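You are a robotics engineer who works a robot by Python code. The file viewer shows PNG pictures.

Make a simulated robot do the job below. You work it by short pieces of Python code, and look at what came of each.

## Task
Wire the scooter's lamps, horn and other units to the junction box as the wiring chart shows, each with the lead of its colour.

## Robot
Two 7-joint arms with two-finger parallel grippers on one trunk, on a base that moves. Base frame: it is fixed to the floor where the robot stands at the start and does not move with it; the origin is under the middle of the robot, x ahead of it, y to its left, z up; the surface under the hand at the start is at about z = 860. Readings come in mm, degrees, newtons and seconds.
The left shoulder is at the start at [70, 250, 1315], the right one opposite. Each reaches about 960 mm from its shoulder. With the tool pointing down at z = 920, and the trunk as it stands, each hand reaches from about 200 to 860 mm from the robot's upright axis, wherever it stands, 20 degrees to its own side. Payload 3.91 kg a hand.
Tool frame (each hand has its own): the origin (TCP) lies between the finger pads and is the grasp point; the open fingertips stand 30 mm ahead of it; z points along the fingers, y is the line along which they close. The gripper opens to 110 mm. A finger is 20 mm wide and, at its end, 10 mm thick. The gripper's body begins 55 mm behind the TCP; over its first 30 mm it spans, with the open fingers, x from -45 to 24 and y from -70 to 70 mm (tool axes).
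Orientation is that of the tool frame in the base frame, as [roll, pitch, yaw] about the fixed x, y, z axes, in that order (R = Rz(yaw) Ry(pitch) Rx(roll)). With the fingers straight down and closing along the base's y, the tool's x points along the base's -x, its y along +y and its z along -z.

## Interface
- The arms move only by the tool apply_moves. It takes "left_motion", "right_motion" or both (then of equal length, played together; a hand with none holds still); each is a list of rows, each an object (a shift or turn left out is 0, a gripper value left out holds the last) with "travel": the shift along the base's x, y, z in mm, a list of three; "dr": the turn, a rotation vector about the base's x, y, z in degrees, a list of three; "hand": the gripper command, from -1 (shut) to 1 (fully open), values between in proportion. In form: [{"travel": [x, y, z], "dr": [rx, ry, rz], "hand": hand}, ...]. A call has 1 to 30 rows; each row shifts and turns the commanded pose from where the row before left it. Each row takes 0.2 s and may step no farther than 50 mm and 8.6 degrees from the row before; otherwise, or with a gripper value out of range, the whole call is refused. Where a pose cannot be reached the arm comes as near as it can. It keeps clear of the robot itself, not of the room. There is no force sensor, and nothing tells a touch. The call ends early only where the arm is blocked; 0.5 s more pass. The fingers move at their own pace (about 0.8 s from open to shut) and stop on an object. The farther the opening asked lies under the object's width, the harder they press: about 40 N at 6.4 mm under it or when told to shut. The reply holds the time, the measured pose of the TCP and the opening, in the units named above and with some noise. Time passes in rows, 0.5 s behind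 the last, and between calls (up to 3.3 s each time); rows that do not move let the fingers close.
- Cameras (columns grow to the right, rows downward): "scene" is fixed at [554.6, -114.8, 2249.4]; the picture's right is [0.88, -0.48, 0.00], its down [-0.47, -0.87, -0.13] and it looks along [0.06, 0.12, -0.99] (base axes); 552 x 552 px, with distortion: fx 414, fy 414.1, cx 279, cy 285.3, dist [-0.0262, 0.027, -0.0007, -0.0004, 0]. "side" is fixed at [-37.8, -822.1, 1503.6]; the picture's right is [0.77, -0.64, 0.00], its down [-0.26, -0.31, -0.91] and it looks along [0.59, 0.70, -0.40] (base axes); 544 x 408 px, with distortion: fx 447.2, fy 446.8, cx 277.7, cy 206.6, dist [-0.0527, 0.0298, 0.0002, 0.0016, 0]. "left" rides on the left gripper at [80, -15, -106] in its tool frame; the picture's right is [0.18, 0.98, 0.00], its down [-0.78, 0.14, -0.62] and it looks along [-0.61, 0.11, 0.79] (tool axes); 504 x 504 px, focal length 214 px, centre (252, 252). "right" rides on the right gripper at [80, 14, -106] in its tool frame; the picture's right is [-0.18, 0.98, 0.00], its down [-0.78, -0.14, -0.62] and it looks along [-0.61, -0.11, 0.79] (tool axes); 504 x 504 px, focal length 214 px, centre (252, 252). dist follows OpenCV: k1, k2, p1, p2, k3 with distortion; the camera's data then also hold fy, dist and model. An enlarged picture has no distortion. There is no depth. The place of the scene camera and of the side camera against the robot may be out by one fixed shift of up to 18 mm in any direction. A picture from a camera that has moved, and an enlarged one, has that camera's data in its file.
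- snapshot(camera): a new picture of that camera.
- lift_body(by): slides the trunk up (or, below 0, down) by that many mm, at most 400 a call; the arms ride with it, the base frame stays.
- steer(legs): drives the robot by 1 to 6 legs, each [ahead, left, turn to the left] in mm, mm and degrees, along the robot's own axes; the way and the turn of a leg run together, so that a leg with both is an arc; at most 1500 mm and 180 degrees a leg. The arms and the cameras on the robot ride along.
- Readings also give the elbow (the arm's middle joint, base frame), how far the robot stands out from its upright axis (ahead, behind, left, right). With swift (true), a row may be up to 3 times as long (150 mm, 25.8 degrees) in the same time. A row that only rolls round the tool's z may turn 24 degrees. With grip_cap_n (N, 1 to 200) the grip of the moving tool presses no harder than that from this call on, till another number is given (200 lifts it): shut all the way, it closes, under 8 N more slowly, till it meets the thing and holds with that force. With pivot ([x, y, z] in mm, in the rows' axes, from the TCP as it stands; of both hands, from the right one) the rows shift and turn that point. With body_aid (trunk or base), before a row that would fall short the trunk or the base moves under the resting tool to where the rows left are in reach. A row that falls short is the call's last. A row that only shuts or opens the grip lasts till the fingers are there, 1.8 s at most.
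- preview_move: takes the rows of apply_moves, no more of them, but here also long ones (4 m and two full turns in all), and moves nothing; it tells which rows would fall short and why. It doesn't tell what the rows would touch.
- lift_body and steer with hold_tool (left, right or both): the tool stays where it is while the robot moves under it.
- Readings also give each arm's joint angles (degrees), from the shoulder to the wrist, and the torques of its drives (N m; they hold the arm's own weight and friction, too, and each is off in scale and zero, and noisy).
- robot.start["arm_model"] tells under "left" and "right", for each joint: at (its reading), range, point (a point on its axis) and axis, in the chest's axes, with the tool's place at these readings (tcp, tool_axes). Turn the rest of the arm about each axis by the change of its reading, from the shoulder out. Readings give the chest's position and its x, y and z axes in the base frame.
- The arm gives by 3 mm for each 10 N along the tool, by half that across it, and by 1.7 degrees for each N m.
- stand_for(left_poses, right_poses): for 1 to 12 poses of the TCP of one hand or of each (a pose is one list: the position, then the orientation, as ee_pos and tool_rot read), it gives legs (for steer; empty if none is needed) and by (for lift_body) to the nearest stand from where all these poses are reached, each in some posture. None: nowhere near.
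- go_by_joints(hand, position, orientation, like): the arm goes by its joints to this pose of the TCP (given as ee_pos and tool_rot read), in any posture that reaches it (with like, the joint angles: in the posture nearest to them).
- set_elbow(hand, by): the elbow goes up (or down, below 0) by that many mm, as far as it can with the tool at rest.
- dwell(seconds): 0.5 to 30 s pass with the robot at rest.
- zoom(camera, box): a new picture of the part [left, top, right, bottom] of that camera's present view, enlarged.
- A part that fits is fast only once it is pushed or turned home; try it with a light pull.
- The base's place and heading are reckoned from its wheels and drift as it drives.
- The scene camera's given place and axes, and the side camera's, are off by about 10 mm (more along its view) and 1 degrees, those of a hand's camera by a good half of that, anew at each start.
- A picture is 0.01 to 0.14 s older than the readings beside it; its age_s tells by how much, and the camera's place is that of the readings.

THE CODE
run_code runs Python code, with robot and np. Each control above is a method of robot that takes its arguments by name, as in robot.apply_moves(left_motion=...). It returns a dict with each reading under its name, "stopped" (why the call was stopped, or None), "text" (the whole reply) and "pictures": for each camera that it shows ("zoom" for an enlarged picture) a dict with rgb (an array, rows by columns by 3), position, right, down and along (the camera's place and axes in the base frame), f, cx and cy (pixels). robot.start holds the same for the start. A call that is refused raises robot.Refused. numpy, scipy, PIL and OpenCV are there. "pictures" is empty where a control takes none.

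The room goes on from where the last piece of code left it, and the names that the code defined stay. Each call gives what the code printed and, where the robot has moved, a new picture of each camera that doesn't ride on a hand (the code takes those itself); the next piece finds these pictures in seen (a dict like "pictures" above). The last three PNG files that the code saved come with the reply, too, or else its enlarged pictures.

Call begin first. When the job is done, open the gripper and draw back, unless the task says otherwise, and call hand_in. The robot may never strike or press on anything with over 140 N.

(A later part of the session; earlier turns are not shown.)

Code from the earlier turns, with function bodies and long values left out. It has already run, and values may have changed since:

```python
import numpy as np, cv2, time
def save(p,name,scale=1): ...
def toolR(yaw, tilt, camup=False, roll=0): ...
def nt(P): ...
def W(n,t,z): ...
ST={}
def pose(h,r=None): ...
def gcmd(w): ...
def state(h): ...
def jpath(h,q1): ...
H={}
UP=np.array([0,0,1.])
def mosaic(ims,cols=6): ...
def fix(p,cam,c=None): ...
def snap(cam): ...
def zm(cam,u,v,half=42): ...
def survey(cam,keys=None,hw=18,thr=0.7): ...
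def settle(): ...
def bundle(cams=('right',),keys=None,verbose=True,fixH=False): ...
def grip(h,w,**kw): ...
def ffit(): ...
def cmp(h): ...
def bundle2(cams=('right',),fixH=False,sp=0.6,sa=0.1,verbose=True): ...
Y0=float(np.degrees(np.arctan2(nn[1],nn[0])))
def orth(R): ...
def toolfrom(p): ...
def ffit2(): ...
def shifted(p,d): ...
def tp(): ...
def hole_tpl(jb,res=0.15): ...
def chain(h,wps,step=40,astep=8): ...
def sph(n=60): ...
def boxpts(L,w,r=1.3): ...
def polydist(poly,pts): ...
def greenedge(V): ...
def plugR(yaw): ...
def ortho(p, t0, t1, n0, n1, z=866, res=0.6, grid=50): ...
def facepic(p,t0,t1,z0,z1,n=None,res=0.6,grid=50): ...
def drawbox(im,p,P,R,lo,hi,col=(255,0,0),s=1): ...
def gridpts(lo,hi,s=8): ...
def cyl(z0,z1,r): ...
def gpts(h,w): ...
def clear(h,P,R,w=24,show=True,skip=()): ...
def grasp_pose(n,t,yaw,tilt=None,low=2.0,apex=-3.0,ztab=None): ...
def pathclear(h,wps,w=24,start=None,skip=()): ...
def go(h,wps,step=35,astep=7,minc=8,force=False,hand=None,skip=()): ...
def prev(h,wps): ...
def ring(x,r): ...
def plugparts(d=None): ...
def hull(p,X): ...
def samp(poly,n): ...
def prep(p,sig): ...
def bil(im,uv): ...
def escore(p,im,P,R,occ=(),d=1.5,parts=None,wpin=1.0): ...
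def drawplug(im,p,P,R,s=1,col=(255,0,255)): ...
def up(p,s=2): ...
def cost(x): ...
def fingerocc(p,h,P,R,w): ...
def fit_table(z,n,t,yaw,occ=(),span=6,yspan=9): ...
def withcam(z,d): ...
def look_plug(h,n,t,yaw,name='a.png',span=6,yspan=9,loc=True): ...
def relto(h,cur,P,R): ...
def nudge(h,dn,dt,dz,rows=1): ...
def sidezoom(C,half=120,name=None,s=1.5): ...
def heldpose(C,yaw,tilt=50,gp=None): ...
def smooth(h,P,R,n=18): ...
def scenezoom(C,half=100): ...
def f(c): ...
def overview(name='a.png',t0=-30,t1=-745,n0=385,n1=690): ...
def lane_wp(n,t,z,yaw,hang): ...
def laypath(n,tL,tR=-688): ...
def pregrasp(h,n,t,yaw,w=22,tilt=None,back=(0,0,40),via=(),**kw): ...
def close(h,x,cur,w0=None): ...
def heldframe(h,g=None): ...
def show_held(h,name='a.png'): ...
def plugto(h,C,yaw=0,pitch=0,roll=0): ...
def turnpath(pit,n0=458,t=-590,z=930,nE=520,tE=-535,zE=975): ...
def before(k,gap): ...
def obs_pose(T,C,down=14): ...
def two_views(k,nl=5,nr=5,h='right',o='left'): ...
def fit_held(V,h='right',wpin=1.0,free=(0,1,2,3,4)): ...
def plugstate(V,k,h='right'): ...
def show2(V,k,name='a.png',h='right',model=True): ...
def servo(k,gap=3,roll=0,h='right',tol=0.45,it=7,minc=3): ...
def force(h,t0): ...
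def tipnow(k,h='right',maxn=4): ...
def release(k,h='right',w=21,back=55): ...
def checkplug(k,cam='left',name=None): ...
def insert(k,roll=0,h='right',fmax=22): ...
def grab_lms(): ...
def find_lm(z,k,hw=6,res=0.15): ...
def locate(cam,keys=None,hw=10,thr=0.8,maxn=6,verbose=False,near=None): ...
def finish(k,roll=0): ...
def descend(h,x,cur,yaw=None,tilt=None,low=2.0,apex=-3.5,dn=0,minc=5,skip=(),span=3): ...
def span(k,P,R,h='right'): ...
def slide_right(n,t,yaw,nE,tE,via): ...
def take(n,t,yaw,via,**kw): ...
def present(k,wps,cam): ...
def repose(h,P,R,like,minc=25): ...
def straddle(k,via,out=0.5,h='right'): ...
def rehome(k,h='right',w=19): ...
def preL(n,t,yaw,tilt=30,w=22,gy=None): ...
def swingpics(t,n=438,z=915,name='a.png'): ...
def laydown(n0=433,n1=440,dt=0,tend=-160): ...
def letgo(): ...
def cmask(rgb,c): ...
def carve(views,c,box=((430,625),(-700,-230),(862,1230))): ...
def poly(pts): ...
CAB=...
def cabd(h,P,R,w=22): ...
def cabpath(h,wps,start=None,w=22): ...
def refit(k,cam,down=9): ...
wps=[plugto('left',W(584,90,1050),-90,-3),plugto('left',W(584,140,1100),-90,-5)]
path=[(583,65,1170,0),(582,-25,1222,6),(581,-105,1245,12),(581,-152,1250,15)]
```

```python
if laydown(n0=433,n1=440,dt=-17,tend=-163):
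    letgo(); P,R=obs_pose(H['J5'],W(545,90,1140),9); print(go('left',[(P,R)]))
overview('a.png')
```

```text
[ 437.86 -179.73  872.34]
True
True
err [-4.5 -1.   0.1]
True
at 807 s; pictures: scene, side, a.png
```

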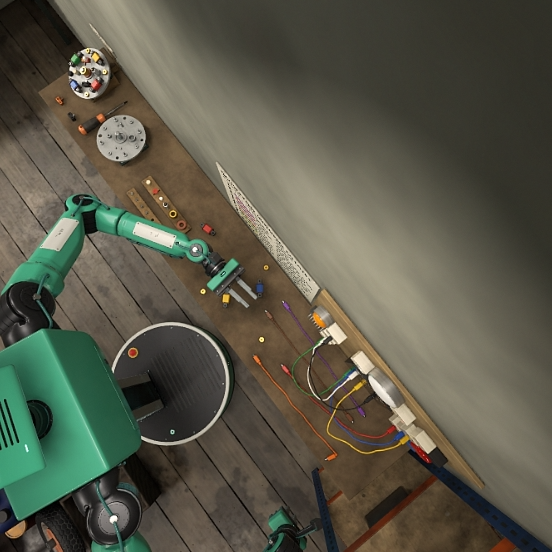

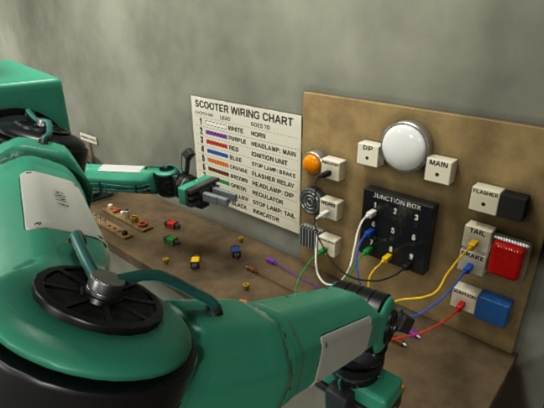

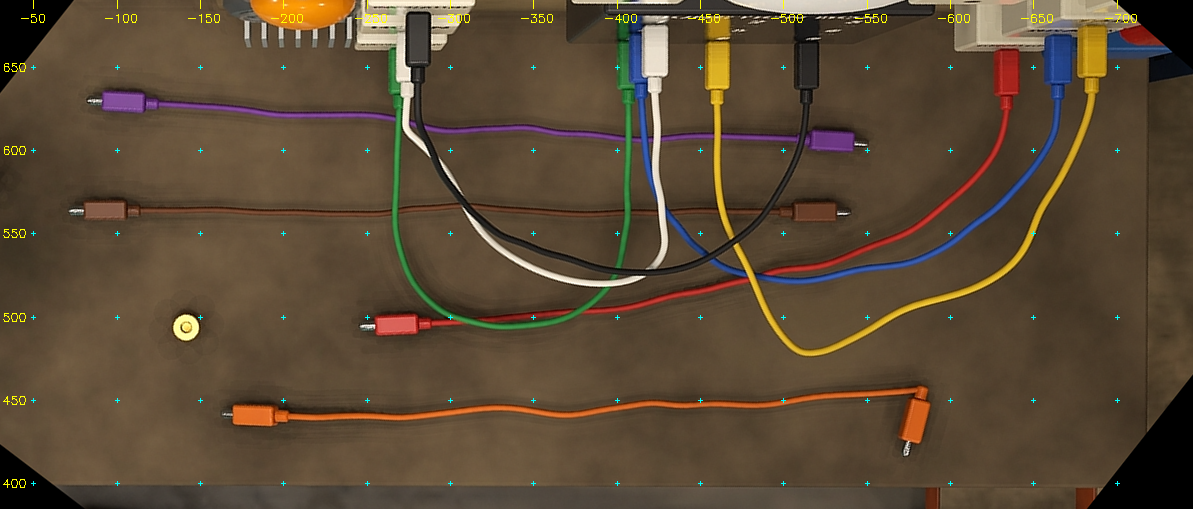

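```python
print([j['range'] for j in robot.start['arm_model']['right']['joints']] if 'joints' in robot.start['arm_model']['right'] else robot.start['arm_model']['right'].keys())
for tilt in (15,25):
    Pg,Rg=grasp_pose(438,-579,-15,tilt,2.5,-6)
    for ye in (100,120):
        wps=[(Pg+W(-40,0,80),Rg),(Pg,Rg)]+[grasp_pose(438+10*s,-579-65*s,-15+(ye+15)*s,tilt,8,-6) for s in (0.25,.5,.75,1)]
        print(tilt,ye,prev('right',wps)[:120],cabpath('right',wps),min(pathclear('right',wps).values()))
```

```text
dict_keys(['at', 'range', 'point', 'axis', 'slides', 'tcp', 'tool_axes'])
15 100 every row is in reach [(74, 'body', 'yellow'), (18, 'cam', 'yellow'), (6, 'cam', 'yellow'), (6, 'cam', 'yellow'), (6, 'cam', 'yellow'), (15, 'cam', 'yellow')] (38.2, 'rack')
15 120 every row is in reach [(74, 'body', 'yellow'), (18, 'cam', 'yellow'), (5, 'cam', 'yellow'), (3, 'cam', 'yellow'), (4, 'cam', 'yellow'), (28, 'cam', 'yellow')] (43.7, 'rack')
25 100 every row is in reach [(87, 'body', 'yellow'), (36, 'cam', 'yellow'), (32, 'cam', 'yellow'), (31, 'cam', 'yellow'), (28, 'cam', 'yellow'), (32, 'cam', 'yellow')] (1.5, 'rack')
25 120 every row is in reach [(87, 'body', 'yellow'), (36, 'cam', 'yellow'), (31, 'cam', 'yellow'), (26, 'cam', 'yellow'), (25, 'cam', 'yellow'), (38, 'cam', 'yellow')] (10.0, 'rack')
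at 807 s; pictures: scene, side
```

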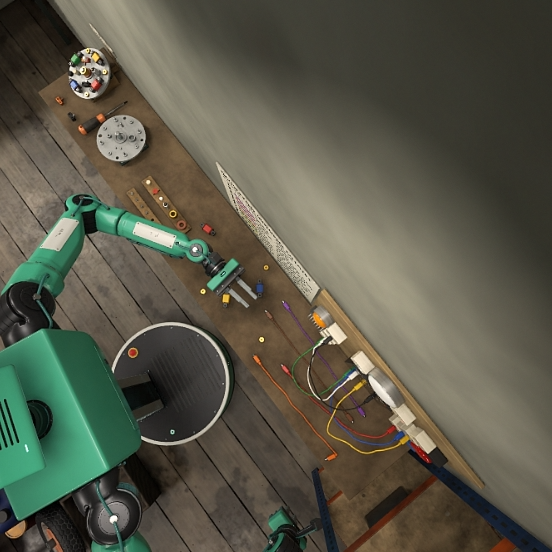

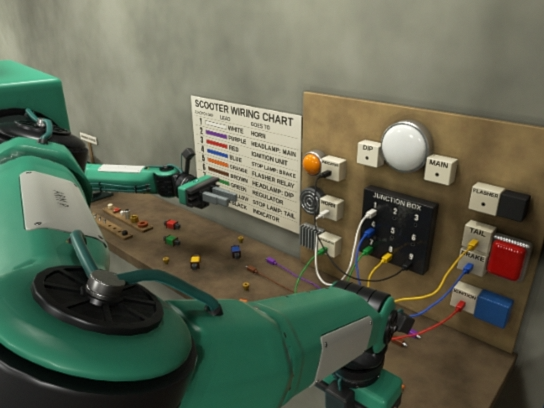

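```python
Pg,Rg=grasp_pose(438,-579,-15,21,2.5,-6)
if go('right',[(Pg+W(-50,0,90),Rg),(Pg+W(-8,0,40),Rg)],hand=gcmd(24)):
    state('right'); r=look_plug('right',438,-579,165,loc=False,name='b.png')
    r=descend('right',*r,yaw=r[0][2]-180,tilt=21,low=2.5,apex=-7); print(r[0])
```

```text
err [-0.7 -0.3  4.6]
right nt [ 422.2 -577.4  939.5] rot [179.8 -20.7  -6. ] w 23.7 q [  66.   81.  -96.  108. -120.   48.   46.] elb [  36. -658. 1284.] chest [4.3, -0.8, 1320.1]
plug [ 438.09 -578.54  165.27] score 57.6 tool [ 423.4  -578.04  940.2 ] loc [] [0. 0. 0.]
plug [ 436.68 -577.98  166.01] score 54.8 tool [ 430.76 -576.52  907.03] loc [] [0. 0. 0.]
plug [ 437.15 -577.76  166.09] score 54.9 tool [ 428.3  -574.56  894.38] loc [] [0. 0. 0.]
grasp err [-0.71  1.05 -0.51]
[ 437.15 -577.76  166.09]
at 811 s; pictures: scene, side, b.png, a.png
```

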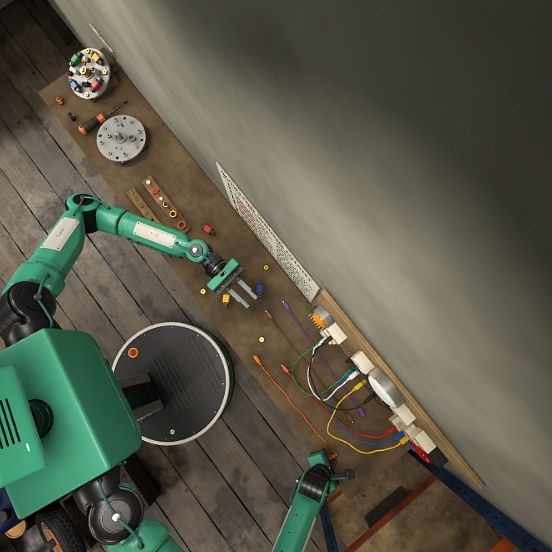

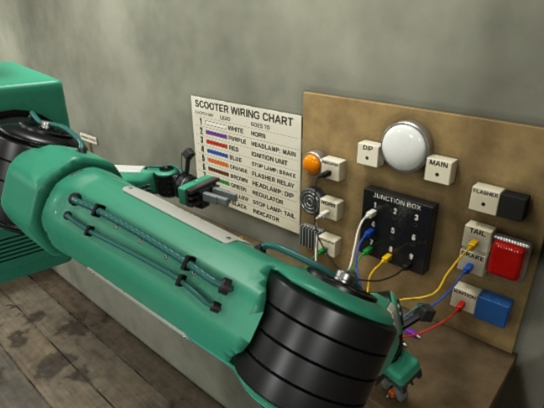

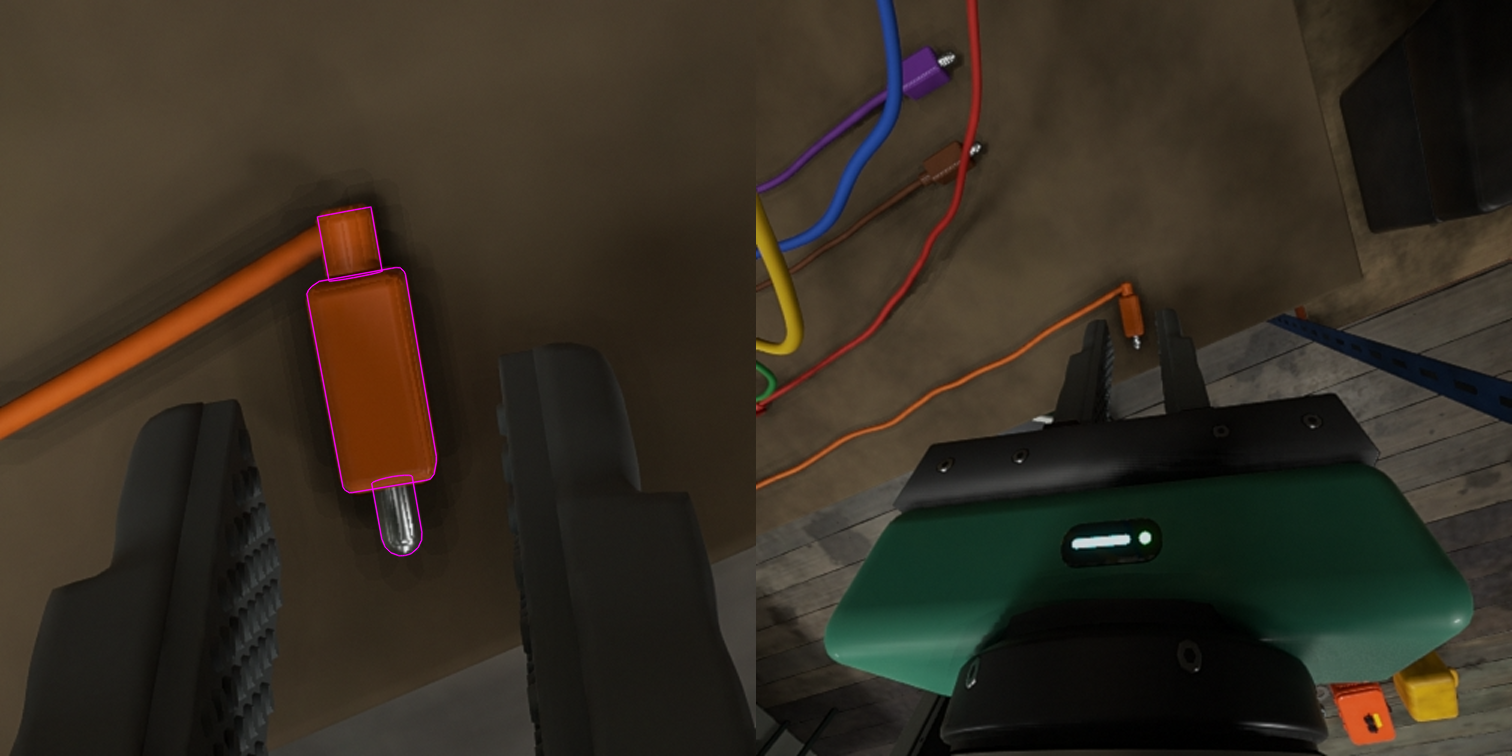

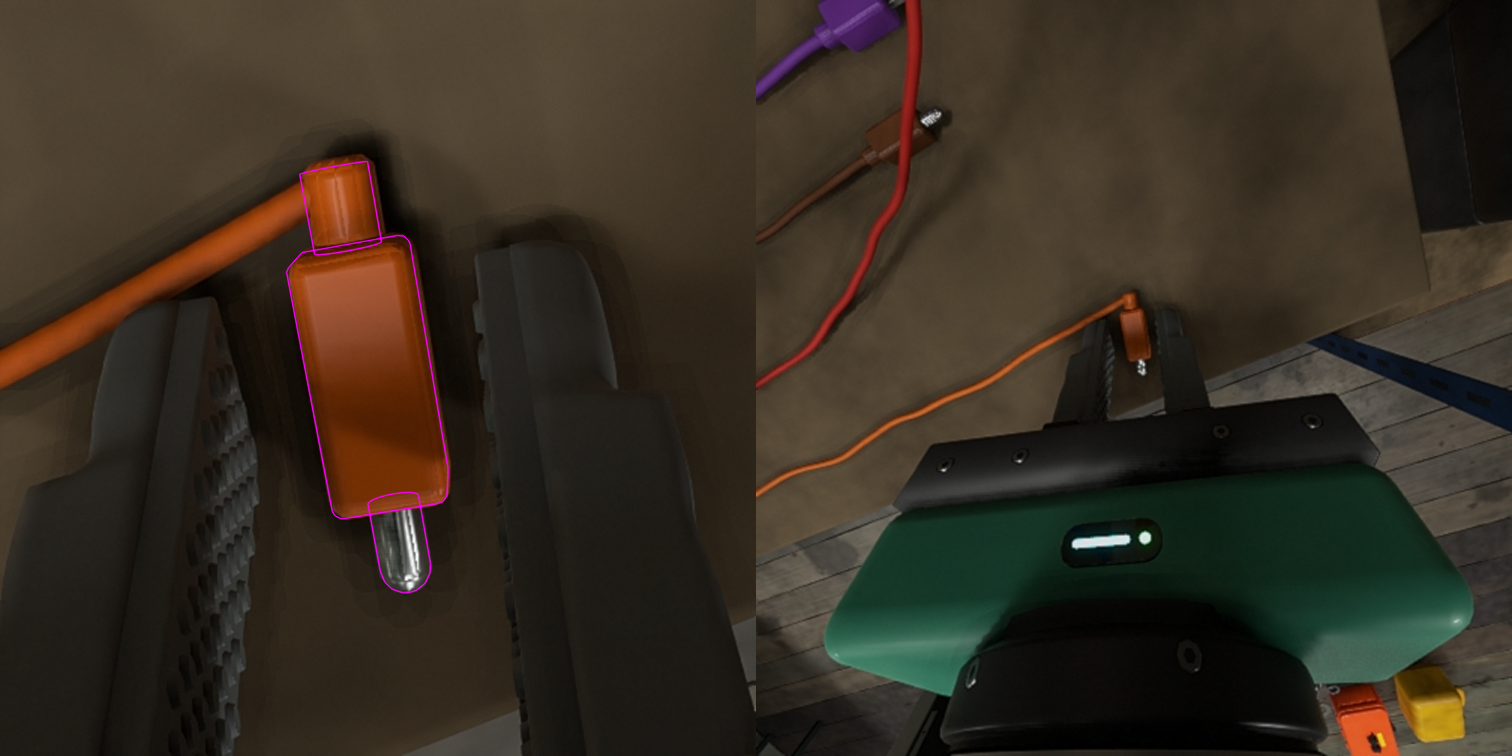

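```python
close('right',*r)
if 9.8<ST['right_gripper_width']<11.6:
    for s in (0,0.25,0.5,0.75,1):
        ok=go('right',[plugto('right',W(438+14*s,-580-45*s,875),-14+132*s)],step=12); state('right')
        if not ok or nt(np.array(ST['right_elbow'] if 'right_elbow' in ST else [0,0,0]))[1]<-720: break
    overview('a.png'); save(snap('right'),'b.png',1.5)
```

```text
width 10.8
held [-1.22  0.   29.29 68.99  0.    0.  ]
right nt [ 426.9 -576.8  900.5] rot [179.7 -21.3  -4.9] w 10.8 q [  67.   78. -101.  104. -123.   43.   47.] elb [  55. -657. 1277.] chest [3.3, -1.2, 1317.7]
right nt [ 431.7 -596.4  904.9] rot [180.  -21.   28.5] w 10.8 q [  68.   79. -101.   96.  -94.   38.  -12.] elb [  49. -656. 1279.] chest [3.7, -1.3, 1317.7]
right nt [ 437.8 -609.3  901.3] rot [179.9 -21.1  61. ] w 10.8 q [ 68.  76. -99.  86. -72.  47. -63.] elb [  74. -653. 1266.] chest [3.6, -1.4, 1317.9]
right nt [ 450.7 -622.2  901.1] rot [-179.8  -21.3   94.2] w 10.8 q [  67.   69.  -95.   73.  -67.   64. -100.] elb [ 118. -646. 1254.] chest [5.6, -1.0, 1316.5]
right nt [ 457.1 -633.8  904.8] rot [-179.8  -20.7  127.2] w 10.8 q [  71.   63.  -97.   66.  -71.   77. -131.] elb [ 156. -632. 1248.] chest [4.7, -1.7, 1314.5]
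at 820 s; pictures: scene, side, a.png, b.png
```

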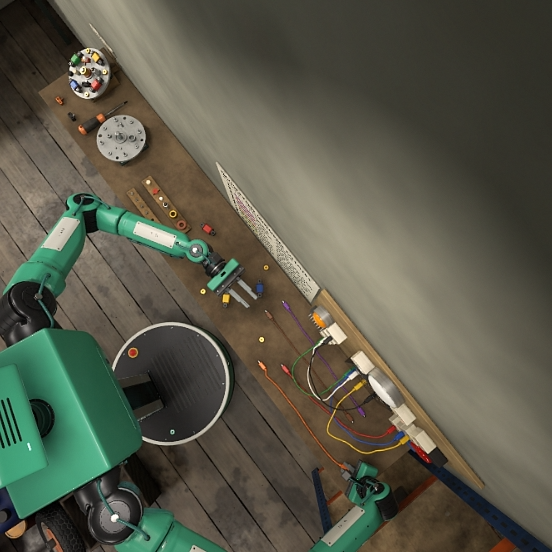

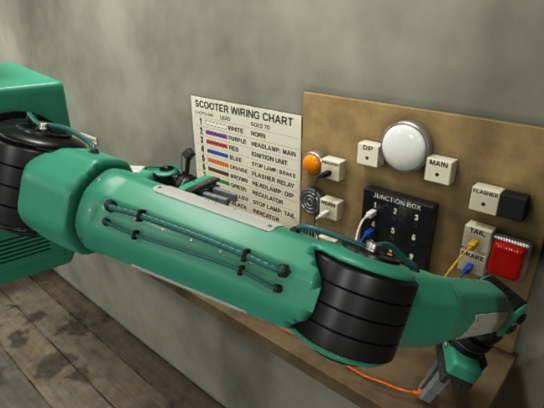

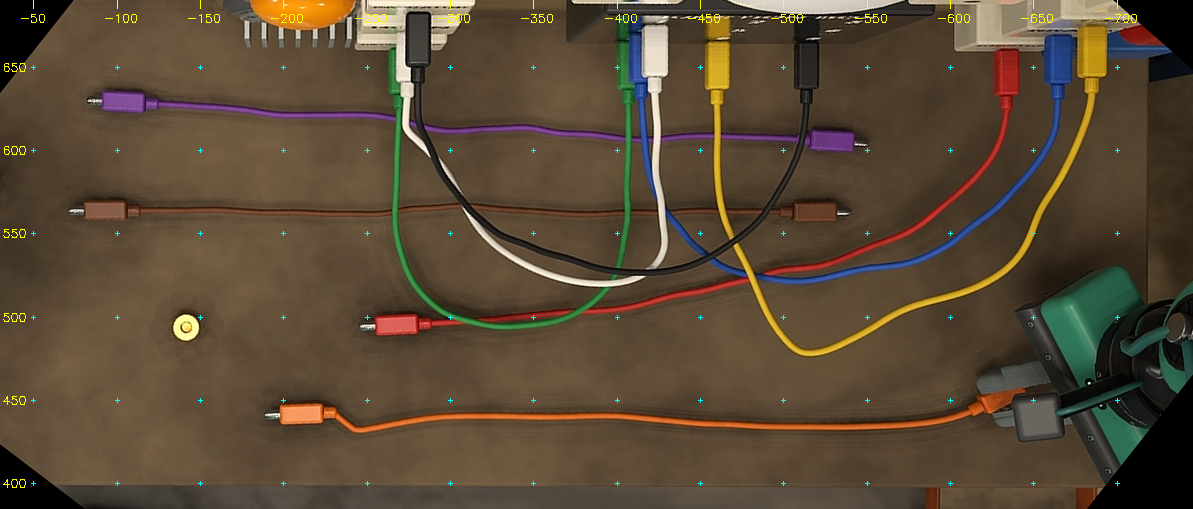

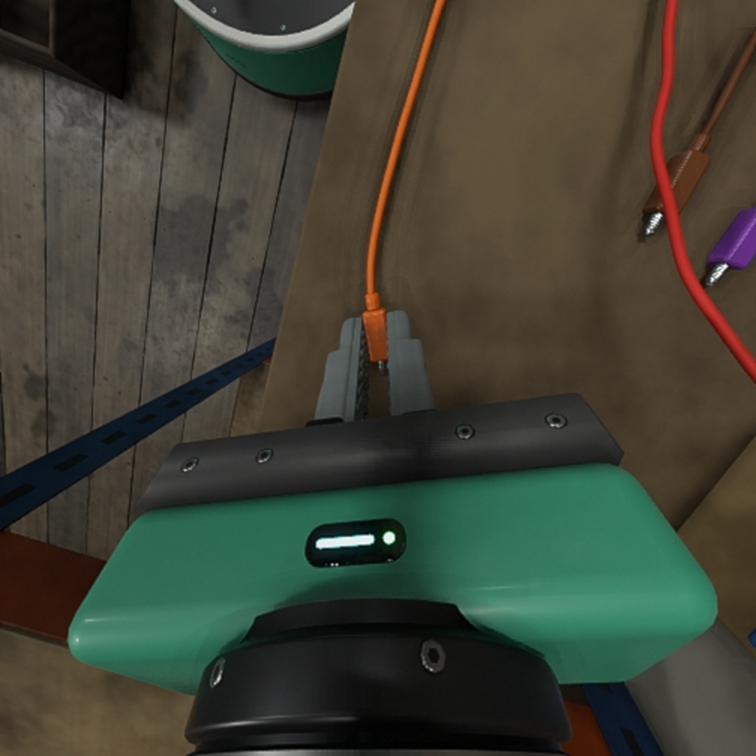

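```python
p=snap('right'); P,R=toolfrom(p); c=P+R@heldframe('right')[0]; print(nt(c)); nudge('right',0,0,868-c[2]); grip('right',22)
P,R=pose('right'); print(go('right',[(P+W(0,0,50),R)],step=18))
via=[(W(415,-610,1020),toolR(Y0+95,22,True)),(W(400,-480,1080),toolR(Y0+80,35,True)),(W(415,-300,1010),toolR(Y0+85,48,True))]
Pg,Rg=grasp_pose(441,-211,90); print(cabpath('right',via+[(Pg+UP*40,Rg),(Pg,Rg)]), [cabpath('right',[grasp_pose(441,-211,y)],start=(grasp_pose(441,-211,y)[0]+UP*40,grasp_pose(441,-211,y)[1])) for y in (80,70)])
overview('a.png')
```

```text
[ 451.38 -626.45  879.83]
True
[(30, 'body', 'yellow'), (62, 'fing', 'yellow'), (60, 'body', 'black'), (22, 'body', 'green'), (2, 'body', 'green')] [[(17, 'body', 'green')], [(30, 'body', 'green')]]
at 822 s; pictures: scene, side, a.png
```

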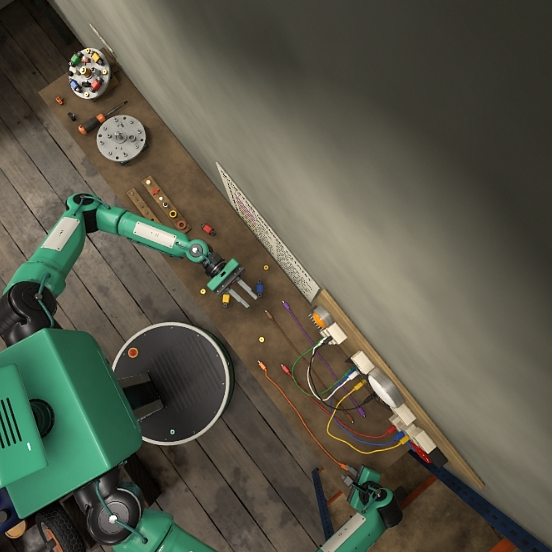

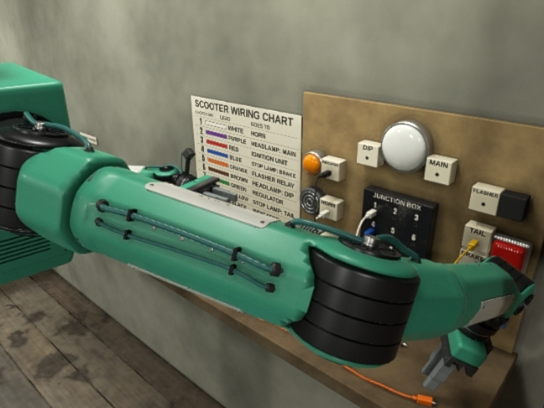

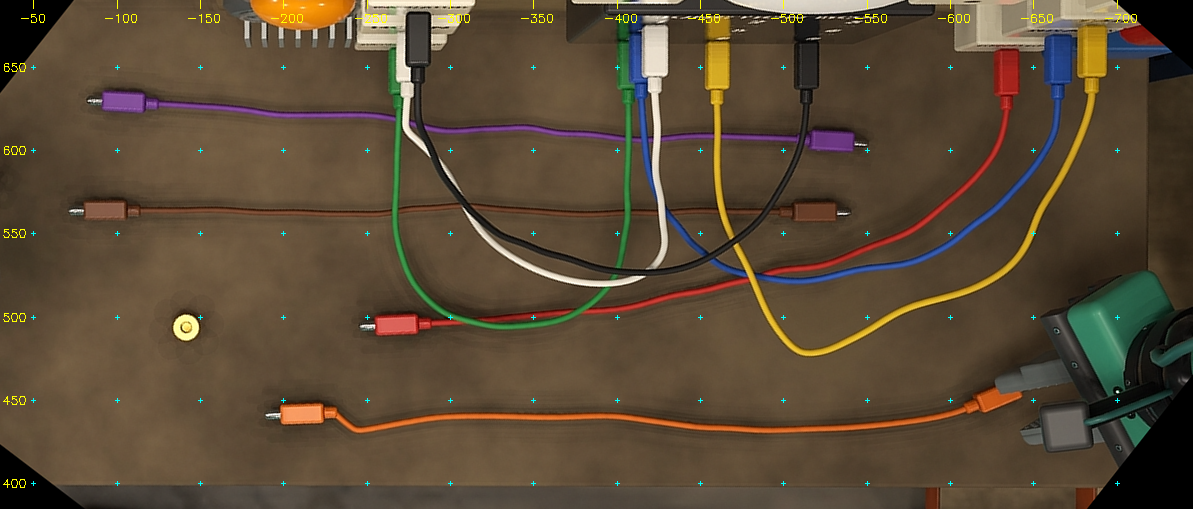

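```python
def takeM(n,t,yaw,gy,via,w=25,hov=38,gy0=None):
    Pg,Rg=grasp_pose(n,t,gy if gy0 is None else gy0); wps=list(via)+[(Pg+UP*hov-plugR(gy)[:,0]*7,Rg)]; c=cabpath('right',wps,w=w); print(c)
    if min(c)[0]<8 or not go('right',wps,hand=gcmd(w)): return False
    state('right'); r=look_plug('right',n,t,yaw,loc=False,name='b.png')
    r=descend('right',*r,yaw=gy)
    if not r: return False
    close('right',*r); show_held('right','a.png'); return 9.8<ST['right_gripper_width']<11.6
via[-1]=(W(412,-300,1010),toolR(Y0+78,48,True))
print(takeM(441,-211,90,79,via))
```

```text
[(30, 'body', 'yellow'), (61, 'fing', 'yellow'), (66, 'body', 'yellow'), (33, 'body', 'green')]
right nt [ 438.2 -235.   925.5] rot [179.9 -49.7  87.9] w 24.6 q [ 63.  58. -99. 110. -66.  29. -67.] elb [ 174. -614. 1210.] chest [4.2, -1.2, 1319.4]
plug [ 440.38 -211.73   92.2 ] score 58.3 tool [ 438.34 -236.66  927.02] loc [] [0. 0. 0.]
plug [ 439.94 -211.52   91.88] score 52.7 tool [ 435.38 -232.02  904.76] loc [] [0. 0. 0.]
plug [ 440.97 -211.41   92.4 ] score 56.1 tool [ 437.58 -233.22  889.18] loc [] [0. 0. 0.]
plug [ 440.75 -211.61   91.95] score 51.8 tool [ 437.42 -230.38  889.04] loc [] [0. 0. 0.]
grasp err [ 0.49  0.91 -0.71]
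width 10.8
held [-4.82  0.   29.05 40.22  0.    0.  ]
True
at 831 s; pictures: scene, side, b.png, a.png
```

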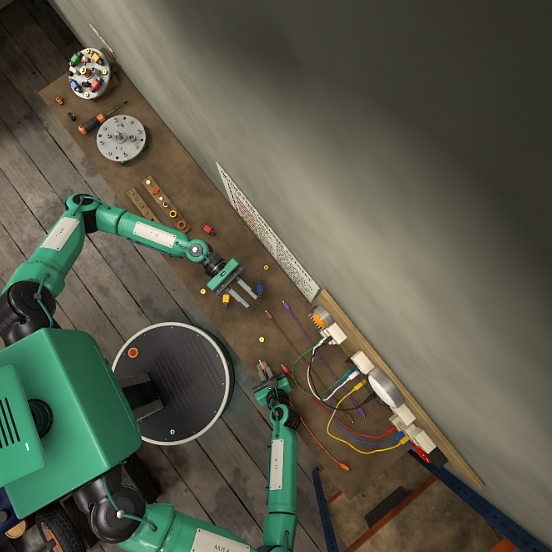

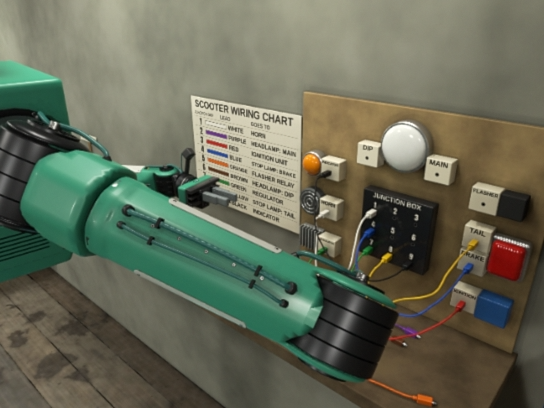

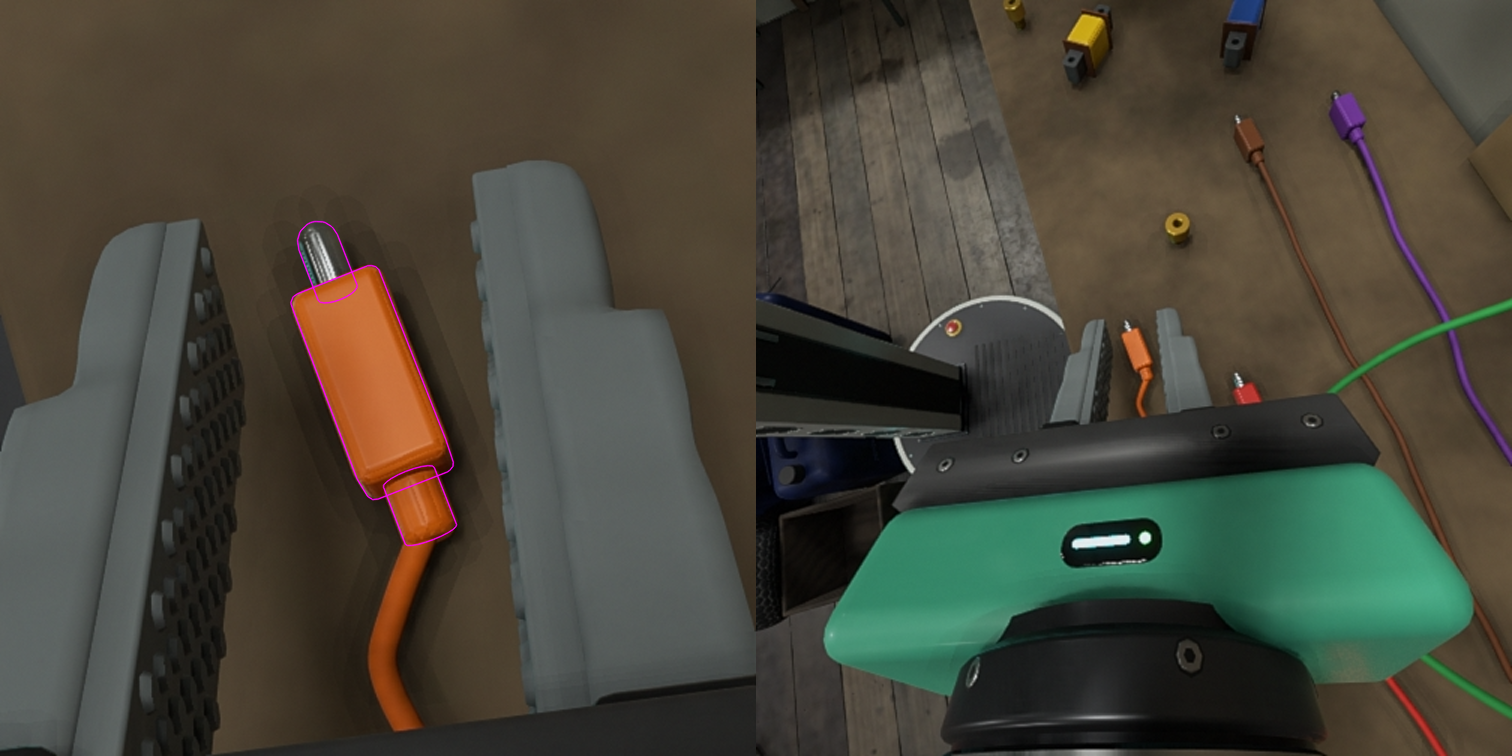

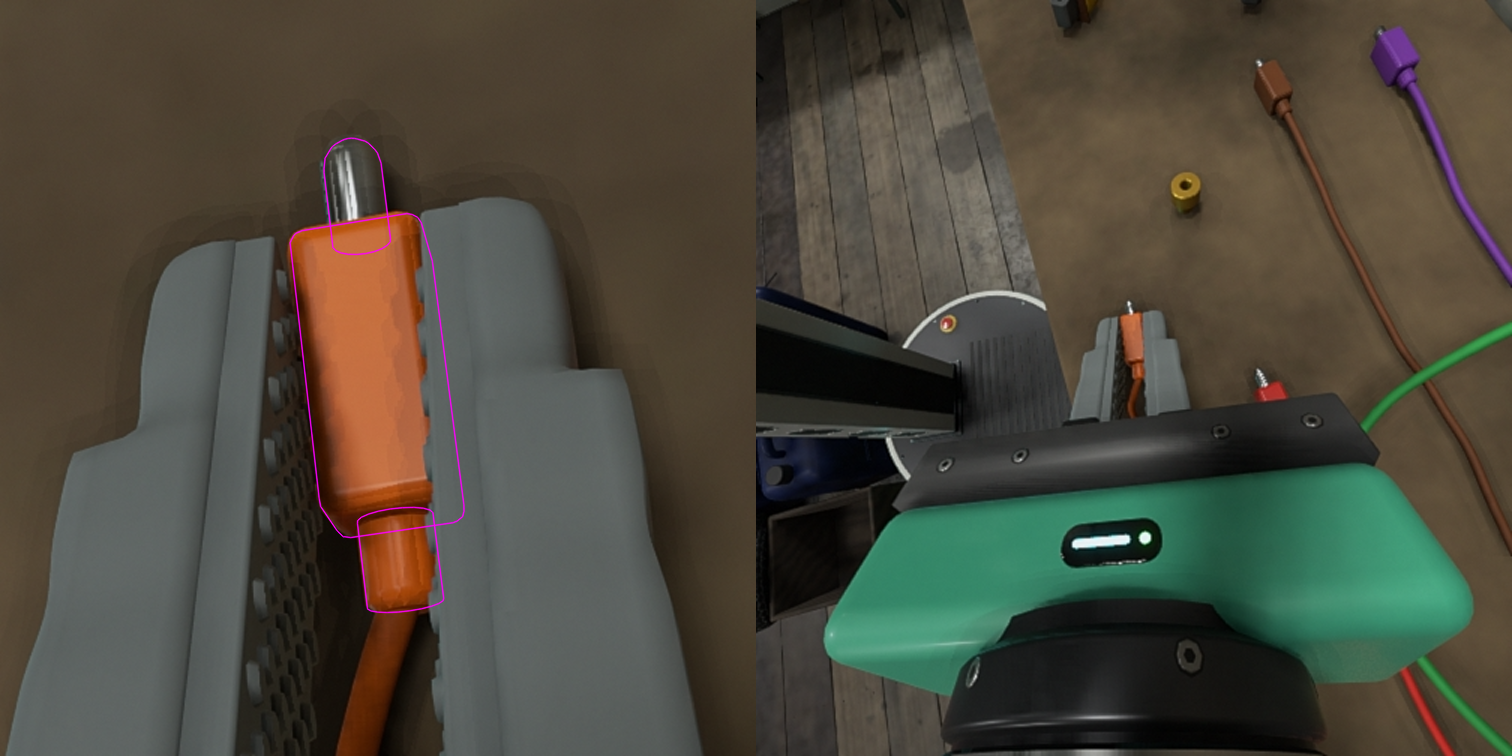

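```python
wps=[plugto('right',W(440,-235,930),72),plugto('right',W(445,-310,1040),62),plugto('right',W(470,-390,1120),40),plugto('right',W(530,-432,1125),12),plugto('right',W(582,-438,1085),0)]
c=cabpath('right',wps+[plugto('right',before('J5',18)),plugto('right',before('J5',-10))],w=11); print(c)
if min(c)[0]>7:
    print(present('J5',wps,W(540,-20,1135))); overview('a.png')
```

```text
[(20, 'body', 'green'), (53, 'body', 'white'), (68, 'fing', 'black'), (74, 'fing', 'white'), (32, 'fing', 'white'), (24, 'fing', 'white'), (18, 'body', 'white')]
right nt [ 591.6 -436.4 1070.3] rot [180.  -49.7   9.1] w 10.8 q [  79.   66.  -96.  111. -144.   43.   61.] elb [ 148. -639. 1279.] chest [4.1, -0.7, 1319.1]
True
left nt [ 543.  -127.1 1053. ] rot [172.2 -87.7 -61. ] w 23.7 q [ 44.  35. -72. 105. -55.   5. -73.] elb [ 383.  409. 1080.] chest [4.2, -1.0, 1318.3]
held [-4.82  0.   29.05 40.22  0.    0.  ] -> [-4.75 -0.04 28.89 41.01  0.37  0.  ] 70.9
tip [-18.04  -2.76   2.79] 0.19 0.58 loc ['lJ5', 'lJ8', 'J6', 'lJ4', 'lJ6'] ['J5', 'lJ5', 'lJ8', 'J2', 'J6']
True
at 840 s; pictures: scene, side, b.png, c.png, a.png
```

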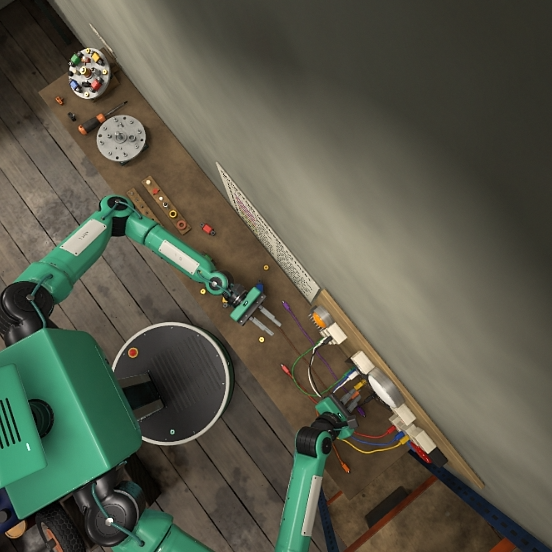

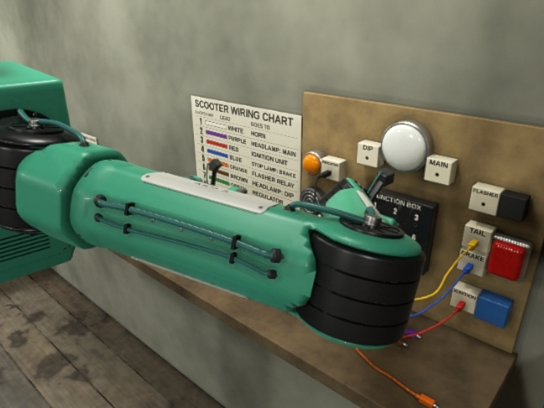

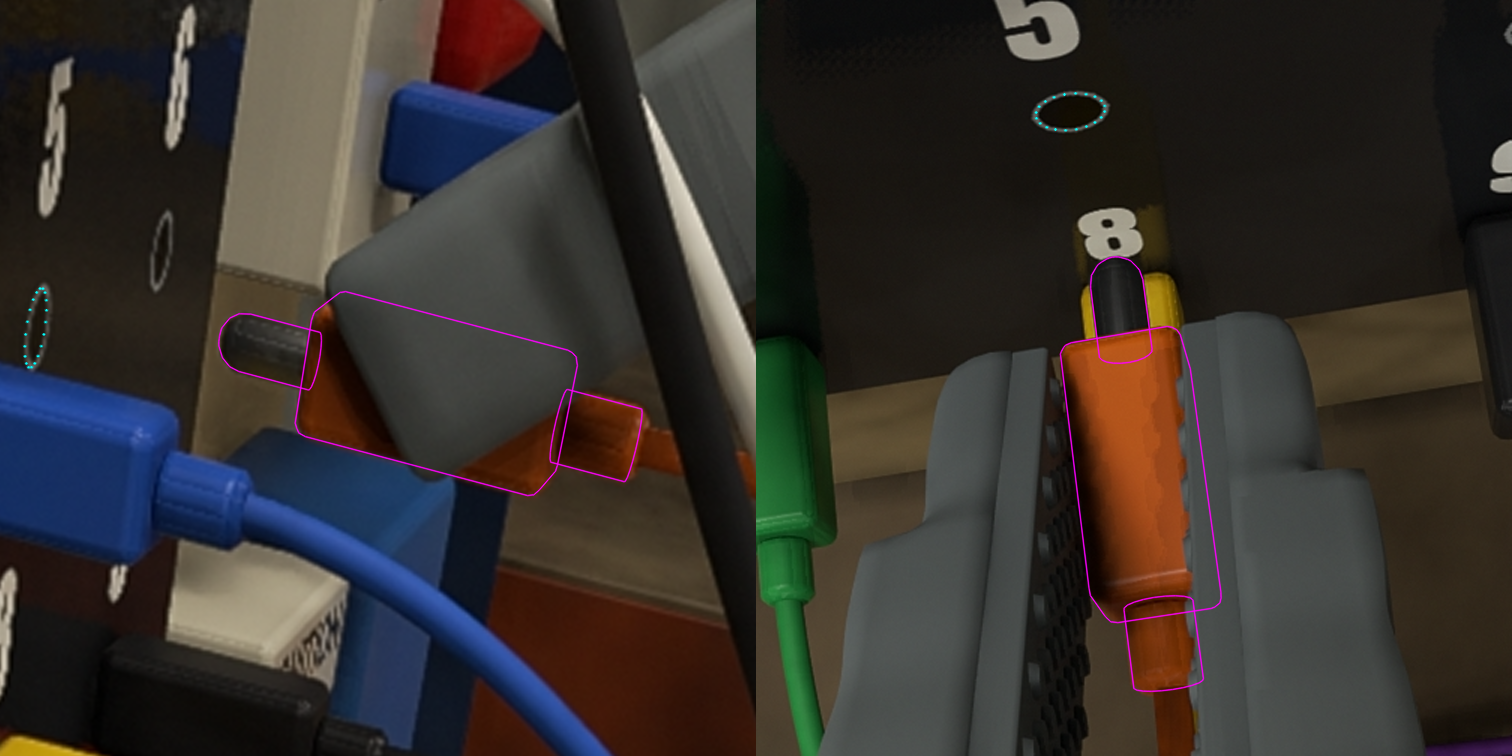

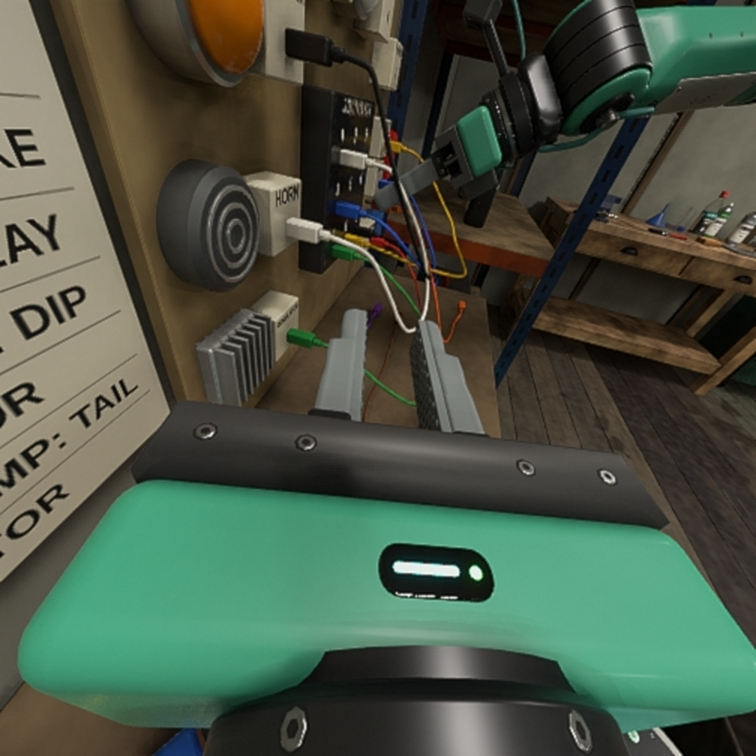

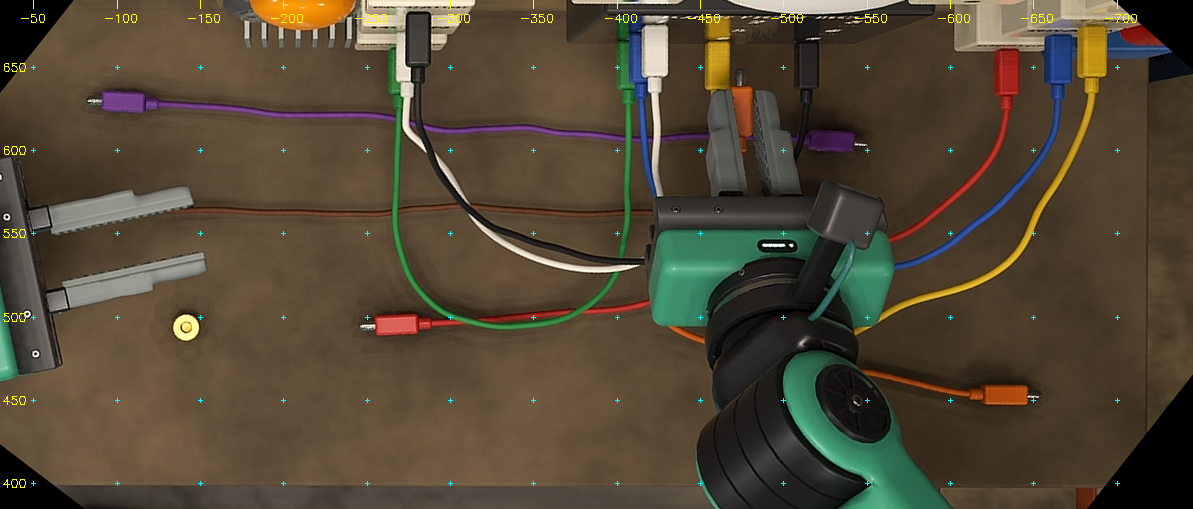

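```python
if finish('J5'):
    print(go('right',[(W(500,-450,1160),toolR(Y0,45,True)),(W(370,-590,1100),toolR(Y0-20,30,True))])); overview('c.png')
```

```text
servo [-18.26  -2.79   3.08] 0.16 0.58 ['J5', 'lJ5', 'lJ8', 'J2']
  servo [-4.53  0.09 -1.33] 0.22 0.25 ['J5', 'lJ5', 'J2', 'J6']
  servo [-3.5   0.39  0.35] 0.15 0.2 ['J5', 'lJ5', 'J2', 'J6']
  near [-1.83 -0.09  1.08] ['J5', 'lJ5', 'J2', 'J6']
  near [-2.06  0.24 -0.58] ['J5', 'lJ5', 'J2', 'J6']
  near [ 0.24 -0.11  0.05] ['lJ5', 'J2', 'J6', 'lJ4']
  push [ 2.02 -0.01  0.09] 0.3 -0.1 F [ 3.4 -1.   1. ] 4
  push [ 3.6  -0.    0.04] 0.3 -0.3 F [ 6.1 -1.5  1.5] 4
  push [4.46 0.02 0.15] 0.4 -0.3 F [ 8.3 -1.5  1.5] 4
  push [5.53 0.03 0.07] 0.4 -0.5 F [10.7 -1.6  1.5] 4
  push [9.71 0.06 0.05] 0.4 -0.4 F [ 8.4 -1.7  2.9] 4
  home [9.63 0.07 0.11] F [15.3 -2.4  1.7]
  pull [9.71 0.04 0.12] F [-7.3 -0.3  3. ] back 8.8
  rest F [-2.  -0.6  1.9]
OK True
tip [9.62 0.03 0.21] 0.25 0.21 loc ['lJ5', 'lJ8', 'lJ4', 'lJ6', 'lJ2'] ['lJ5', 'J2', 'J6', 'lJ4', 'lJ6']
True
at 853 s; pictures: scene, side, a.png, b.png, c.png
```

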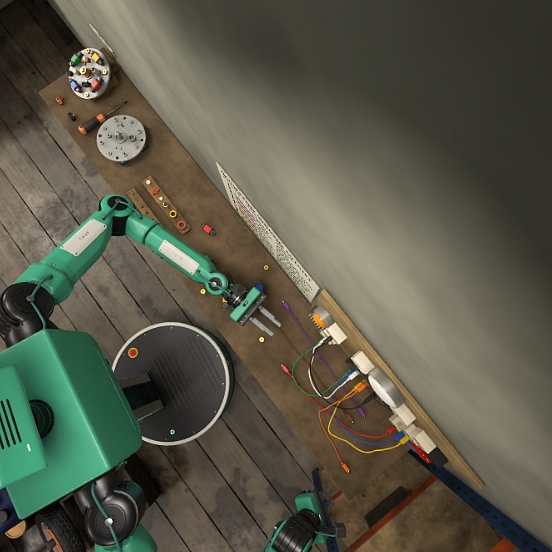

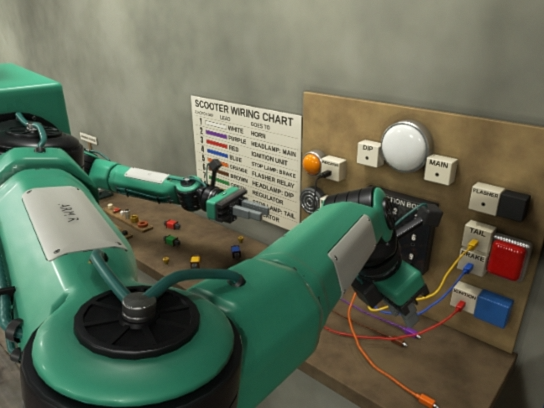

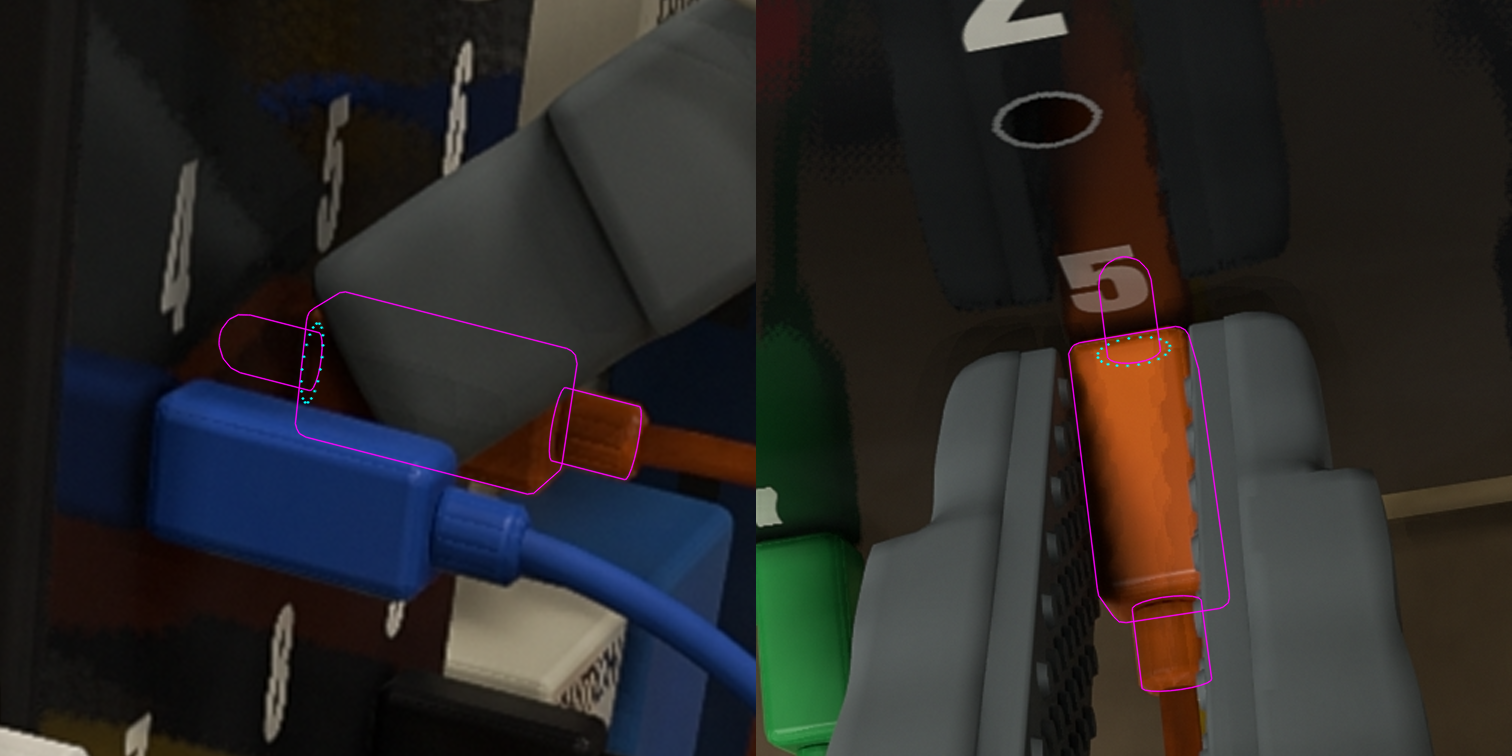

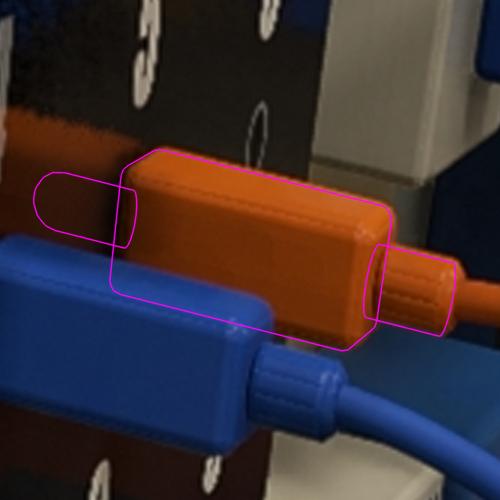

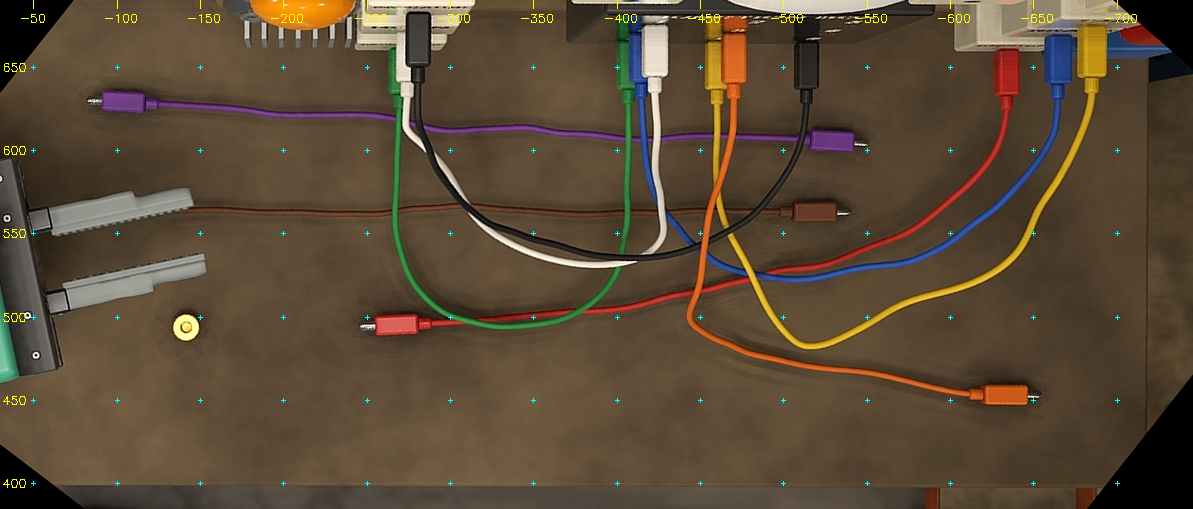

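```python
CAB['yellow']=poly([(618,-436,1000),(550,-440,990),(505,-458,985),(483,-483,988),(497,-520,1000),(510,-550,1012),(523,-582,1035),(557,-598,1070),(595,-606,1092),(618,-606,1095)])
CAB['orange']=poly([(618,-436,1046),(570,-430,1035),(530,-425,1005),(500,-425,950),(478,-465,900)])
via=[(W(400,-620,1000),toolR(Y0-55,42,True))]
print(takeM(453,-633,-92,-76,via,w=28,hov=32,gy0=-66))
```

```text
[(85, 'body', 'yellow'), (25, 'body', 'yellow')]
err [ 2.2 -2.7 -2. ]
right nt [ 445.6 -611.   919.7] rot [179.6 -50.2 -56.7] w 27.8 q [  68.   68. -108.  106. -161.   78.  123.] elb [ 127. -640. 1255.] chest [4.4, -1.6, 1318.6]
plug [ 451.76 -632.81  -90.5 ] score 56.5 tool [ 444.95 -612.49  921.95] loc [] [0. 0. 0.]
plug [ 452.85 -631.6   -90.65] score 52.4 tool [ 445.79 -611.65  902.3 ] loc [] [0. 0. 0.]
plug [ 451.64 -631.3   -90.64] score 49.4 tool [ 447.85 -611.78  888.04] loc [] [0. 0. 0.]
plug [ 453.27 -632.08  -90.72] score 50.4 tool [ 448.15 -611.92  889.86] loc [] [0. 0. 0.]
grasp err [-0.27  0.71  0.11]
width 10.8
held [-4.38  0.   30.9  40.11  0.    0.  ]
True
at 860 s; pictures: scene, side, b.png, a.png
```

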